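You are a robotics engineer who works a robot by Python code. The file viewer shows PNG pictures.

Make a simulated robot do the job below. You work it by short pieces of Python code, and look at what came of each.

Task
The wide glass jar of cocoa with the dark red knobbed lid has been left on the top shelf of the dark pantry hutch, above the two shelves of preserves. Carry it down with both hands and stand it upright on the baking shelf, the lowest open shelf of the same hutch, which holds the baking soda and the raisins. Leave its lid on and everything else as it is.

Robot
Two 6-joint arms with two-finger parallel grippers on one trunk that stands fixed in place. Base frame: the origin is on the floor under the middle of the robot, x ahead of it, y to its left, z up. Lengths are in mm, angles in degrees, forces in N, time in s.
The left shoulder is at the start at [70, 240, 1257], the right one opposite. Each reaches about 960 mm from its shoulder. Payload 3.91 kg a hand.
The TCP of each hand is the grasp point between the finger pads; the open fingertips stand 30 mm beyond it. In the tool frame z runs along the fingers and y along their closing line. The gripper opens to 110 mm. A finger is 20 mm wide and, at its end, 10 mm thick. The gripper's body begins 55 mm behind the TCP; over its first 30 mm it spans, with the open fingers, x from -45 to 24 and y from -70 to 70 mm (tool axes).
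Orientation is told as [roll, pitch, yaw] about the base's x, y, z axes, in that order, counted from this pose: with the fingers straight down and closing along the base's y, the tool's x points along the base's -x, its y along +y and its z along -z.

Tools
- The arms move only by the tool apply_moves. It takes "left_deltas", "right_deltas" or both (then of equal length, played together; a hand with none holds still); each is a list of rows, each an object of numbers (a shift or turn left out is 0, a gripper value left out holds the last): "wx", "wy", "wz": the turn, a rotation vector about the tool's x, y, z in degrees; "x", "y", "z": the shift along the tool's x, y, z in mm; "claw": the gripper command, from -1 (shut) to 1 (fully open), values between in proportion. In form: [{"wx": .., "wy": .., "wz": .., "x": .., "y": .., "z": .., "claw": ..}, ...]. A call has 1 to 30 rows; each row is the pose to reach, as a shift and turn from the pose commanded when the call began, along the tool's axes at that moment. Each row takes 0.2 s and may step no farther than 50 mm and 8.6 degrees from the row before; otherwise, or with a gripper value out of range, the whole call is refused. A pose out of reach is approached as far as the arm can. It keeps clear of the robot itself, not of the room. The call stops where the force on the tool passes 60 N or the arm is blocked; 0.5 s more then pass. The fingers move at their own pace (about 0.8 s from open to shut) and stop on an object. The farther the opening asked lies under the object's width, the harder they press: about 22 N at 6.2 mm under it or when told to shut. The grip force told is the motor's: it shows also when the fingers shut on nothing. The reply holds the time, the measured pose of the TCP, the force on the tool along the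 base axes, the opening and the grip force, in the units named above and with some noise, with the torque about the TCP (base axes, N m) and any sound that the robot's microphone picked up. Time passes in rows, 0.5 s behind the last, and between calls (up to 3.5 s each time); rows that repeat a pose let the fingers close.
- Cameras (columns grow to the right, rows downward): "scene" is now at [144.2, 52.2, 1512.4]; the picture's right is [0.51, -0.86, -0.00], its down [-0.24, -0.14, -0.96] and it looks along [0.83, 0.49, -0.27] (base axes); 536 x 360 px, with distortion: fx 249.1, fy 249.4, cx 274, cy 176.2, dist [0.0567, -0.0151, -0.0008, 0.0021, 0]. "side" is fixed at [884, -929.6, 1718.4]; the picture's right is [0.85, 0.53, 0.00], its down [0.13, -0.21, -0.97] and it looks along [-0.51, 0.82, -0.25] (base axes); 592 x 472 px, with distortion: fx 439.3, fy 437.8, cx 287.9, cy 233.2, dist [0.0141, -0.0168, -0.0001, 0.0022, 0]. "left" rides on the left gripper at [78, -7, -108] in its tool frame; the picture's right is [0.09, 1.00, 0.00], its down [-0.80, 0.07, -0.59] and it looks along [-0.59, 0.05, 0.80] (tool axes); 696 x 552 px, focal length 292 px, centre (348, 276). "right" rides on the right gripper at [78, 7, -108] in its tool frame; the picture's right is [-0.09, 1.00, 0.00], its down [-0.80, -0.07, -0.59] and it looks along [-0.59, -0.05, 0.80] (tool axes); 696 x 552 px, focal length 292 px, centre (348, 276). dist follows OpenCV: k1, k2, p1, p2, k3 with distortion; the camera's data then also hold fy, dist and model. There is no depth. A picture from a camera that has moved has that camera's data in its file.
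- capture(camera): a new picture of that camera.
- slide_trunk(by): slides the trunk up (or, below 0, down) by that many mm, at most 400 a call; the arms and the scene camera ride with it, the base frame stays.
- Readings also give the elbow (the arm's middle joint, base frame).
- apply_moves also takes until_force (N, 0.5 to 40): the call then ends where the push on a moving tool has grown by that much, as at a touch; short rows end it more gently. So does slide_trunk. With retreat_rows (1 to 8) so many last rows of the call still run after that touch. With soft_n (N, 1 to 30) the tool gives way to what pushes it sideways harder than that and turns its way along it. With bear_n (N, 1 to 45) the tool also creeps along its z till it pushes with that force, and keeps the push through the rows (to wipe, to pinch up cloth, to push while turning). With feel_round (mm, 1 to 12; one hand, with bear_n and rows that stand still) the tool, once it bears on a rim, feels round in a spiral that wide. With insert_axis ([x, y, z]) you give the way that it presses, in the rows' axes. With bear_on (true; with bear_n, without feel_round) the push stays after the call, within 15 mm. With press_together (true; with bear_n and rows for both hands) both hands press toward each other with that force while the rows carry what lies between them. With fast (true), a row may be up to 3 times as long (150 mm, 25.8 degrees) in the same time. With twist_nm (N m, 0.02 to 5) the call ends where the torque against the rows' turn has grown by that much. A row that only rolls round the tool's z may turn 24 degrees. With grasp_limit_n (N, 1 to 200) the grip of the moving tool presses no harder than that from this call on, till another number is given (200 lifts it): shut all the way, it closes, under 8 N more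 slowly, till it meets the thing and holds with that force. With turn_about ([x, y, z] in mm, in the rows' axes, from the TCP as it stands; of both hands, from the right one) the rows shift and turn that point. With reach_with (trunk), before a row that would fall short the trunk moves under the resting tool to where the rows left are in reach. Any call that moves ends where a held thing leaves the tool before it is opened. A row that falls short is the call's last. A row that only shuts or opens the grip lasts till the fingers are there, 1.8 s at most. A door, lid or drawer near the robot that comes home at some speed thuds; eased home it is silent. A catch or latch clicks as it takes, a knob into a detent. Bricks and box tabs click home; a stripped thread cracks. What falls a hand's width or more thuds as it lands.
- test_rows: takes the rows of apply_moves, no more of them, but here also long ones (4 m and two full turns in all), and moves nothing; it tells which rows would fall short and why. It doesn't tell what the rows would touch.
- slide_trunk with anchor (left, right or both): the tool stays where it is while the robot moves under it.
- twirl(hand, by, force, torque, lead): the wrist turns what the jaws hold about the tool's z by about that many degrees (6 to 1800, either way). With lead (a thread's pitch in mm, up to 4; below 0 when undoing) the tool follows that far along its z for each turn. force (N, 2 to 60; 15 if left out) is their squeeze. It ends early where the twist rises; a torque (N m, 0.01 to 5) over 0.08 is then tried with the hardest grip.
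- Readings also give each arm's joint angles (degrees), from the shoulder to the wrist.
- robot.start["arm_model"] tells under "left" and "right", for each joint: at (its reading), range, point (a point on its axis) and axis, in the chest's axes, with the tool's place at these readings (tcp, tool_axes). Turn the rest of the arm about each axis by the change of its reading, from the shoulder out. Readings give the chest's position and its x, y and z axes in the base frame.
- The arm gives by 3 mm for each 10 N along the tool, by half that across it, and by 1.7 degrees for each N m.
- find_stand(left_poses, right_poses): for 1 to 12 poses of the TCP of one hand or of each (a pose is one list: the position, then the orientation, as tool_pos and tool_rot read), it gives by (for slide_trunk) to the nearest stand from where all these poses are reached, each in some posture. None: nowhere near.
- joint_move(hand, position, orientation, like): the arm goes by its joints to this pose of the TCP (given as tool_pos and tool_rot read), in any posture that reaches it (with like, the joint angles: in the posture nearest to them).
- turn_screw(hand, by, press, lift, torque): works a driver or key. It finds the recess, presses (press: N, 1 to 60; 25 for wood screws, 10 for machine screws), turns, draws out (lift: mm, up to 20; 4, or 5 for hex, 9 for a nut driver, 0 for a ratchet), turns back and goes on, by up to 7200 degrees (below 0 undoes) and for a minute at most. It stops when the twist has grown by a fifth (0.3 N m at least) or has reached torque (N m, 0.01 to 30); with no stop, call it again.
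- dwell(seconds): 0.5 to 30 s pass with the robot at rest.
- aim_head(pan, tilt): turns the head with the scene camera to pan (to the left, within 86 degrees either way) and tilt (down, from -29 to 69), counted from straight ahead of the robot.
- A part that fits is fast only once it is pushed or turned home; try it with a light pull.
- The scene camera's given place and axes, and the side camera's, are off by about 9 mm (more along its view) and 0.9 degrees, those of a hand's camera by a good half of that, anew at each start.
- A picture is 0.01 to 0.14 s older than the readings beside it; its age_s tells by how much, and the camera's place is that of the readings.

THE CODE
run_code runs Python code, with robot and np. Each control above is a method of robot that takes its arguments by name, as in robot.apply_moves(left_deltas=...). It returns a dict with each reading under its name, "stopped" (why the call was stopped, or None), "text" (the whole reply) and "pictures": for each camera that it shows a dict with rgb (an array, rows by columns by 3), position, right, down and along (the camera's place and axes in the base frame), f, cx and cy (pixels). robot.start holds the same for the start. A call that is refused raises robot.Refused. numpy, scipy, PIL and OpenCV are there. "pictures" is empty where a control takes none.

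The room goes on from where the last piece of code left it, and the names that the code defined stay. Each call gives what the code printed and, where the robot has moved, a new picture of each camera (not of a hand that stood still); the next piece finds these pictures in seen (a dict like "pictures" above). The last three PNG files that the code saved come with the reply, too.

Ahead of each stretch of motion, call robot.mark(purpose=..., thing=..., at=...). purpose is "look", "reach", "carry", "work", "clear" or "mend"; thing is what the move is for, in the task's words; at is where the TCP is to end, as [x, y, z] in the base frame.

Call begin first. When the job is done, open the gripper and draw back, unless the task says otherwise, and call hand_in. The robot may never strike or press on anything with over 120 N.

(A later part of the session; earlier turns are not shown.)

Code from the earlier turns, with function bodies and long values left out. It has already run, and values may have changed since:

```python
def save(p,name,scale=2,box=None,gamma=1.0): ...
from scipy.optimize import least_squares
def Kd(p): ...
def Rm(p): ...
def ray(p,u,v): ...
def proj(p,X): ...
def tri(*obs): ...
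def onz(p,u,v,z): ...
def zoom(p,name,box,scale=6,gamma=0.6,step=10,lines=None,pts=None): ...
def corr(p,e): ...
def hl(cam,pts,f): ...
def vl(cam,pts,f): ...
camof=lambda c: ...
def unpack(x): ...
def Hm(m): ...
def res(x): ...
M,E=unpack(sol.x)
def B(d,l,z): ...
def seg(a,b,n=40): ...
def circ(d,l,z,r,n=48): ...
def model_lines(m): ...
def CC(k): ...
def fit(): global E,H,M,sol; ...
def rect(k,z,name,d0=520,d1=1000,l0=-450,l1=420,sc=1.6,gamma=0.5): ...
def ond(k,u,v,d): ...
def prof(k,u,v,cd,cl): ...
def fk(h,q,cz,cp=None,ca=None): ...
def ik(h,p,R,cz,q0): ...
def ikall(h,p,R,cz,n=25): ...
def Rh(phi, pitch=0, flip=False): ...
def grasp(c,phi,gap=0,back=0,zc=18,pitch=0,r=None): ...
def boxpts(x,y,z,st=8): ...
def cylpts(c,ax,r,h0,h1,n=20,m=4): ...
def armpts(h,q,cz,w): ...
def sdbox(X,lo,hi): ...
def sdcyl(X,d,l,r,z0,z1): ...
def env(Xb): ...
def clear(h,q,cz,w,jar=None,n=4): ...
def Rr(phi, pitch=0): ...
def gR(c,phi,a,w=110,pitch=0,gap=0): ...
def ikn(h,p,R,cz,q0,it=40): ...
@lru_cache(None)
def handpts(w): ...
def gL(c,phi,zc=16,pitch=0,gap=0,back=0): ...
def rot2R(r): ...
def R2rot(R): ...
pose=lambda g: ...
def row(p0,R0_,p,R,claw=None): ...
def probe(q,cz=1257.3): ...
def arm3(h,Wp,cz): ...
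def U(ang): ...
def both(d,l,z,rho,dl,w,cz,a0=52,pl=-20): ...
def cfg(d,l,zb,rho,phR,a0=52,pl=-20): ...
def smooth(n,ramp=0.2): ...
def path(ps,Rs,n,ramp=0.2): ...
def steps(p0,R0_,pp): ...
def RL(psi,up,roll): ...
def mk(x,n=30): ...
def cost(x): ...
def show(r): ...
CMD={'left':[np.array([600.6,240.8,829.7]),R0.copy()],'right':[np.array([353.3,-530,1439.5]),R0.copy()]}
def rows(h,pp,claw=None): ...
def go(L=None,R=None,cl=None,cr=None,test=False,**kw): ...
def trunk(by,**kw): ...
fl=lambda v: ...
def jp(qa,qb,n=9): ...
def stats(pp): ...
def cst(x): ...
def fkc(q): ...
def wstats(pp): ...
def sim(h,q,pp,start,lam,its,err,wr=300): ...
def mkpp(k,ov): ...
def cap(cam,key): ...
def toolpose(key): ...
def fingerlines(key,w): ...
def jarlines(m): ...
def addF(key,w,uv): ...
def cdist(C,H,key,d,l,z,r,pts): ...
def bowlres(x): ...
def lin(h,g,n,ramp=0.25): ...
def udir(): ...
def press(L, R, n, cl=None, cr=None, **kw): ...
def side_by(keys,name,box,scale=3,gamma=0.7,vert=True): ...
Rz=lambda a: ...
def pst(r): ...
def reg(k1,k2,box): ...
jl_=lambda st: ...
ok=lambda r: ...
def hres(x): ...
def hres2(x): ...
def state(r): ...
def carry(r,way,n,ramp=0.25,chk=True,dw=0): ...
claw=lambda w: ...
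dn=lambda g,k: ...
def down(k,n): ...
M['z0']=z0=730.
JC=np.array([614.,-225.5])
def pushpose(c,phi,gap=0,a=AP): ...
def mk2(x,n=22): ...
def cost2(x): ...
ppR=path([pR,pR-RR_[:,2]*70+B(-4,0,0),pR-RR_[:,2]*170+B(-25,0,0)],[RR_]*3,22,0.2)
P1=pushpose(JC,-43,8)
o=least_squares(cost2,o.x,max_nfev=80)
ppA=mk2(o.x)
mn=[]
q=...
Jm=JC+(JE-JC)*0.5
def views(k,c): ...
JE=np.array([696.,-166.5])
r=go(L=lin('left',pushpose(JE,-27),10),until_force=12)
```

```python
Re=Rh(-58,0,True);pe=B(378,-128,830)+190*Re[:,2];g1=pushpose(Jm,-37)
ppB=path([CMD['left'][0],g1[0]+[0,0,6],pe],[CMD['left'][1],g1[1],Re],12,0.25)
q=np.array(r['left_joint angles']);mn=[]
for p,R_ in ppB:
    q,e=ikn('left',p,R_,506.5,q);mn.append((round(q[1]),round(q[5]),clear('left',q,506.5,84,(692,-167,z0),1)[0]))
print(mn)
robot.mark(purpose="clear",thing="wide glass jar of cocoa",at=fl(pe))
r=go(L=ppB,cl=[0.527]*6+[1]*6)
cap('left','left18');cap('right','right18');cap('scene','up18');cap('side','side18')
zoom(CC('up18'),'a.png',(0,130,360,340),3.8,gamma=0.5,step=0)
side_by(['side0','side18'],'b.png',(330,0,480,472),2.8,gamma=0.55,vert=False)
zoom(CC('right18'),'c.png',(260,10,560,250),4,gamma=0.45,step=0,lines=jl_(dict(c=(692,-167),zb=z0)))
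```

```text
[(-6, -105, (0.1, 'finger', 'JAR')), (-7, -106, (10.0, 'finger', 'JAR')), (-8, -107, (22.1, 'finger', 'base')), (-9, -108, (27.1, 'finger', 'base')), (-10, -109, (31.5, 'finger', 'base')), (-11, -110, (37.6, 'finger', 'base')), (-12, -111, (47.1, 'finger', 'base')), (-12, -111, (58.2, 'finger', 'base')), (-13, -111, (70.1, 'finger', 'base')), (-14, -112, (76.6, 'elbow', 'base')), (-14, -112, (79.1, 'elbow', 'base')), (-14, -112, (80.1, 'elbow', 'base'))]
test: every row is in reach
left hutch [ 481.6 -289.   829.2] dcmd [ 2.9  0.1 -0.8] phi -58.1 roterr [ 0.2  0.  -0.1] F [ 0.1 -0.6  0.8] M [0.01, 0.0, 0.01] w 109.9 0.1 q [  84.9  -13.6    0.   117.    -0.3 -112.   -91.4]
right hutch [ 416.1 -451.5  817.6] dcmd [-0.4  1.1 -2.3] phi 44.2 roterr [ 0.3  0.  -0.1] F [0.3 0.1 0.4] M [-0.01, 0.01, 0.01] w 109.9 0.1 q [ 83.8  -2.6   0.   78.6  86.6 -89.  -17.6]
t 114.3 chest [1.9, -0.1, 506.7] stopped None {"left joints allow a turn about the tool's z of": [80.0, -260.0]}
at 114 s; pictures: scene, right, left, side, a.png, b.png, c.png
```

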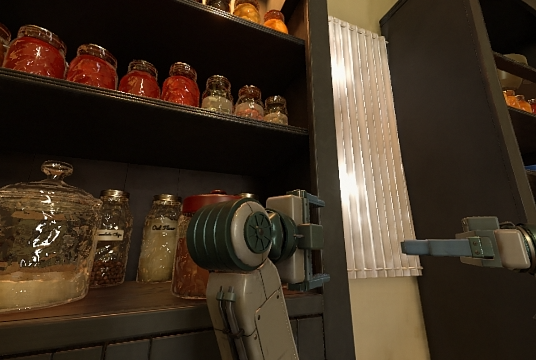

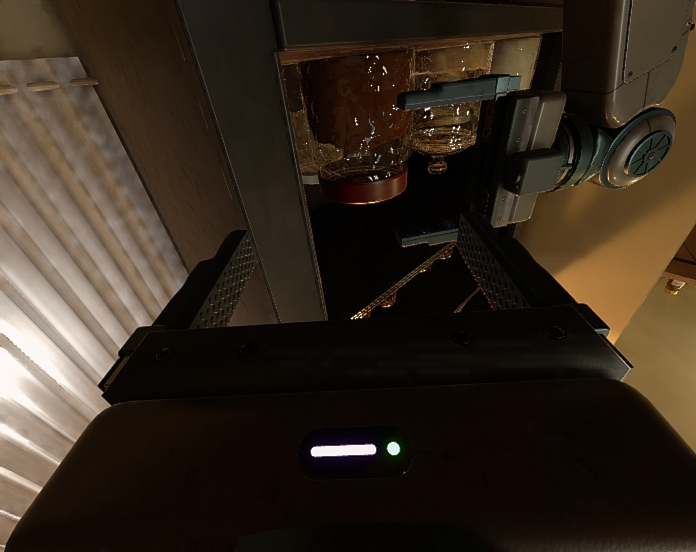

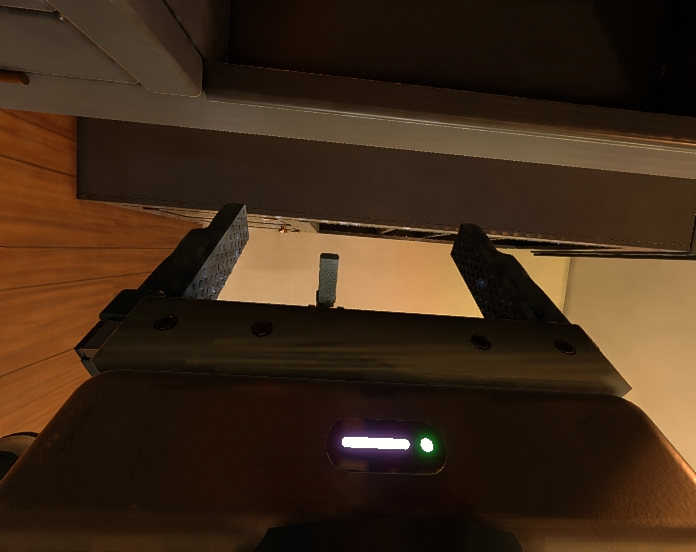

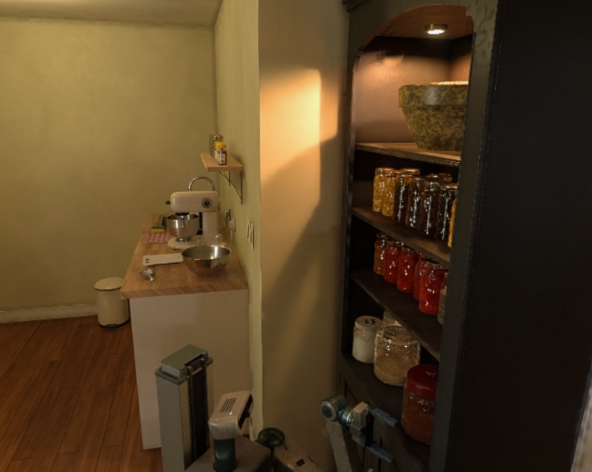

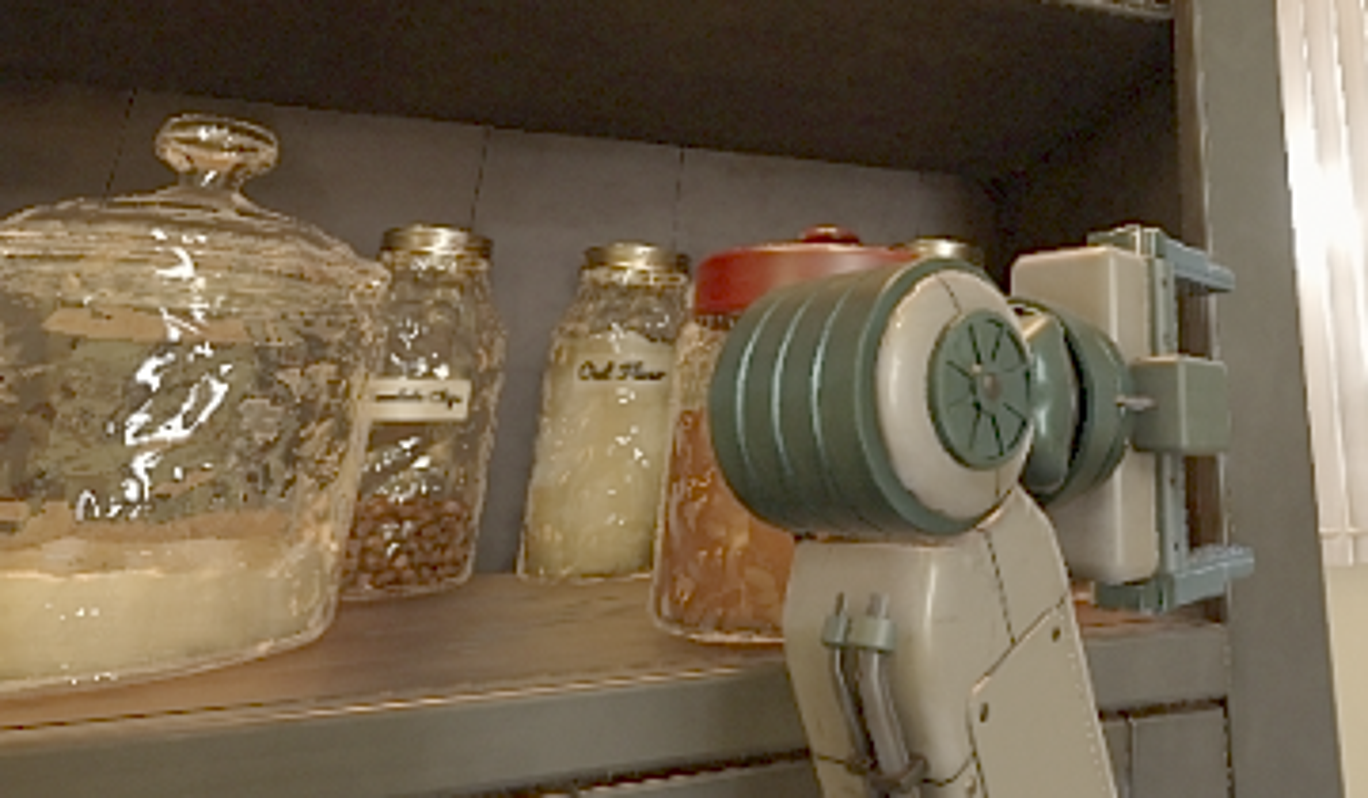

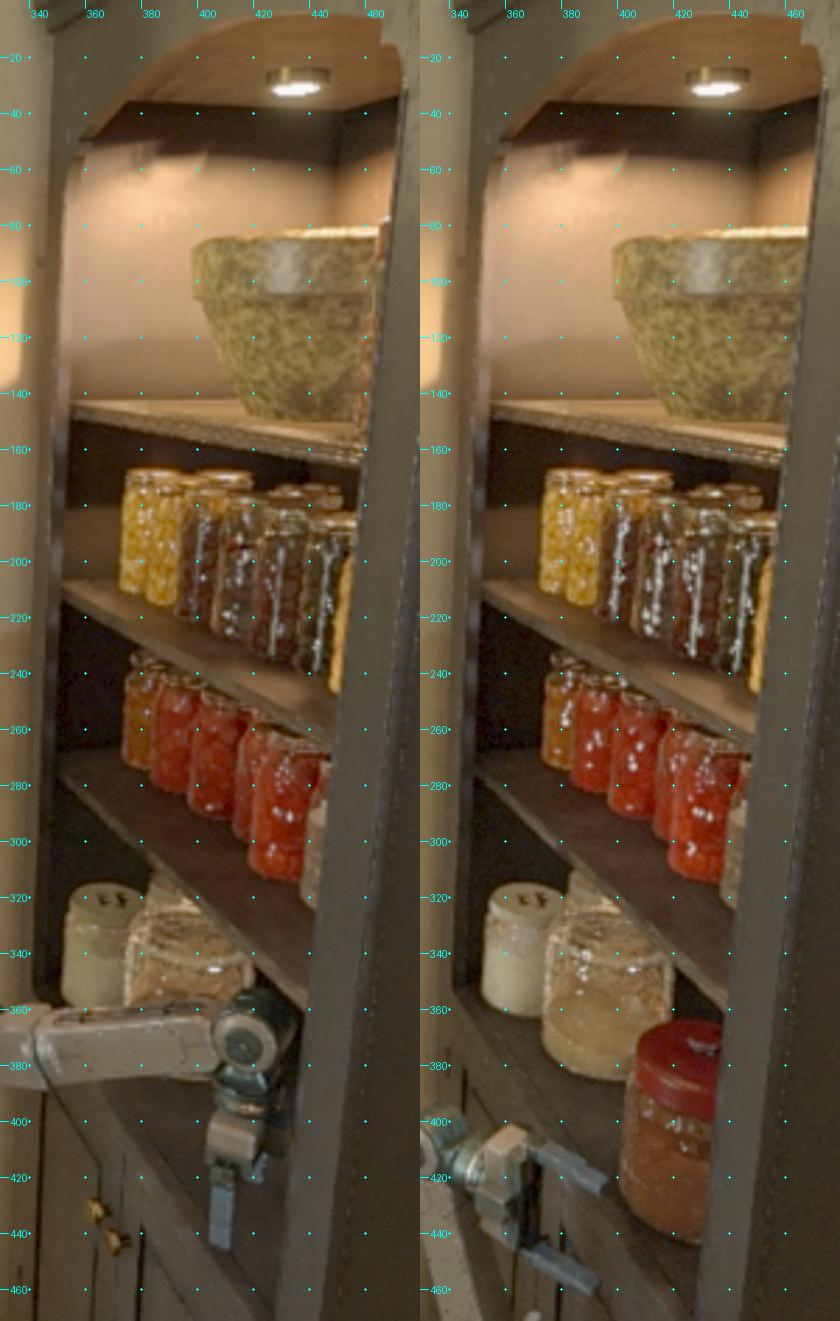

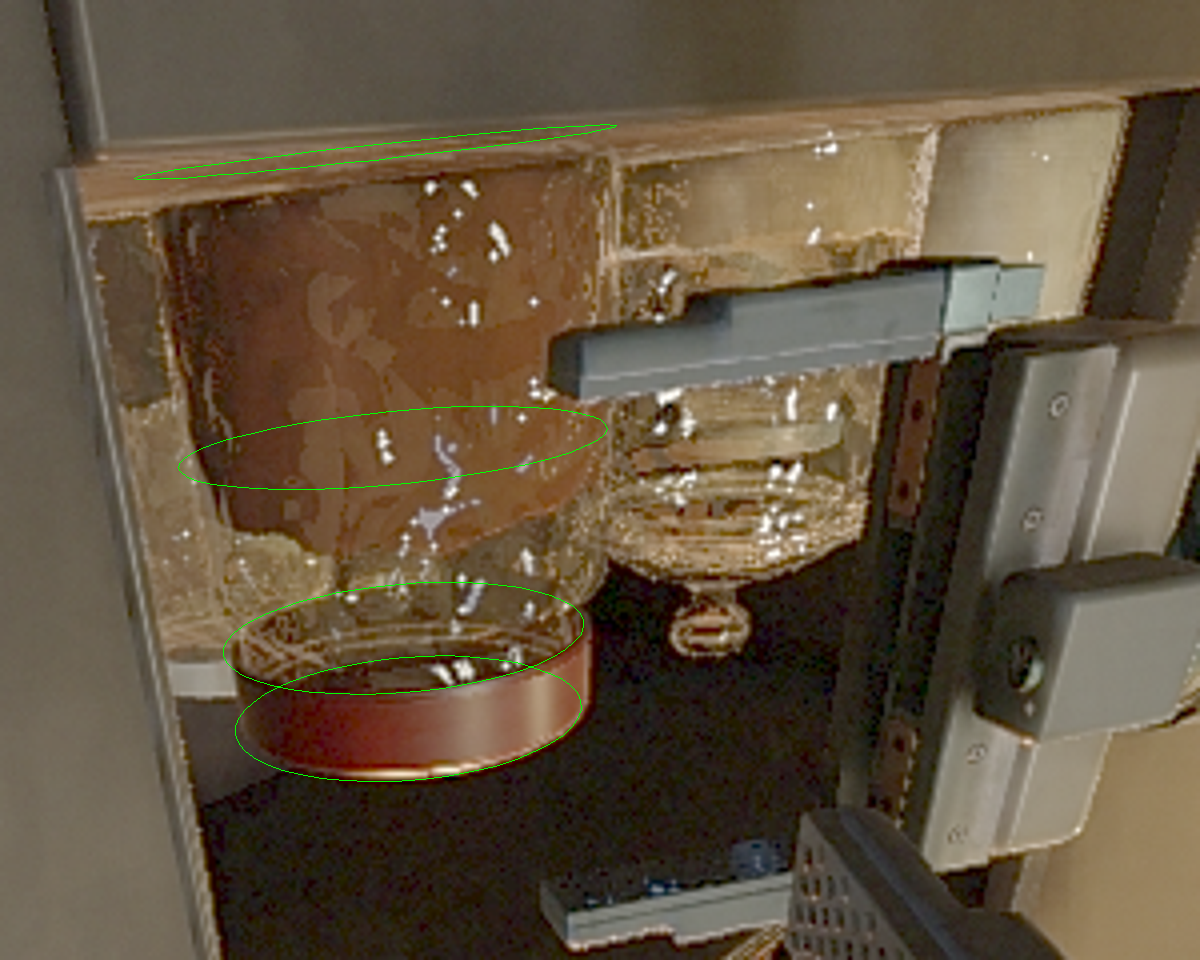

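Request:
hand_in()

```text
Handed in.
```

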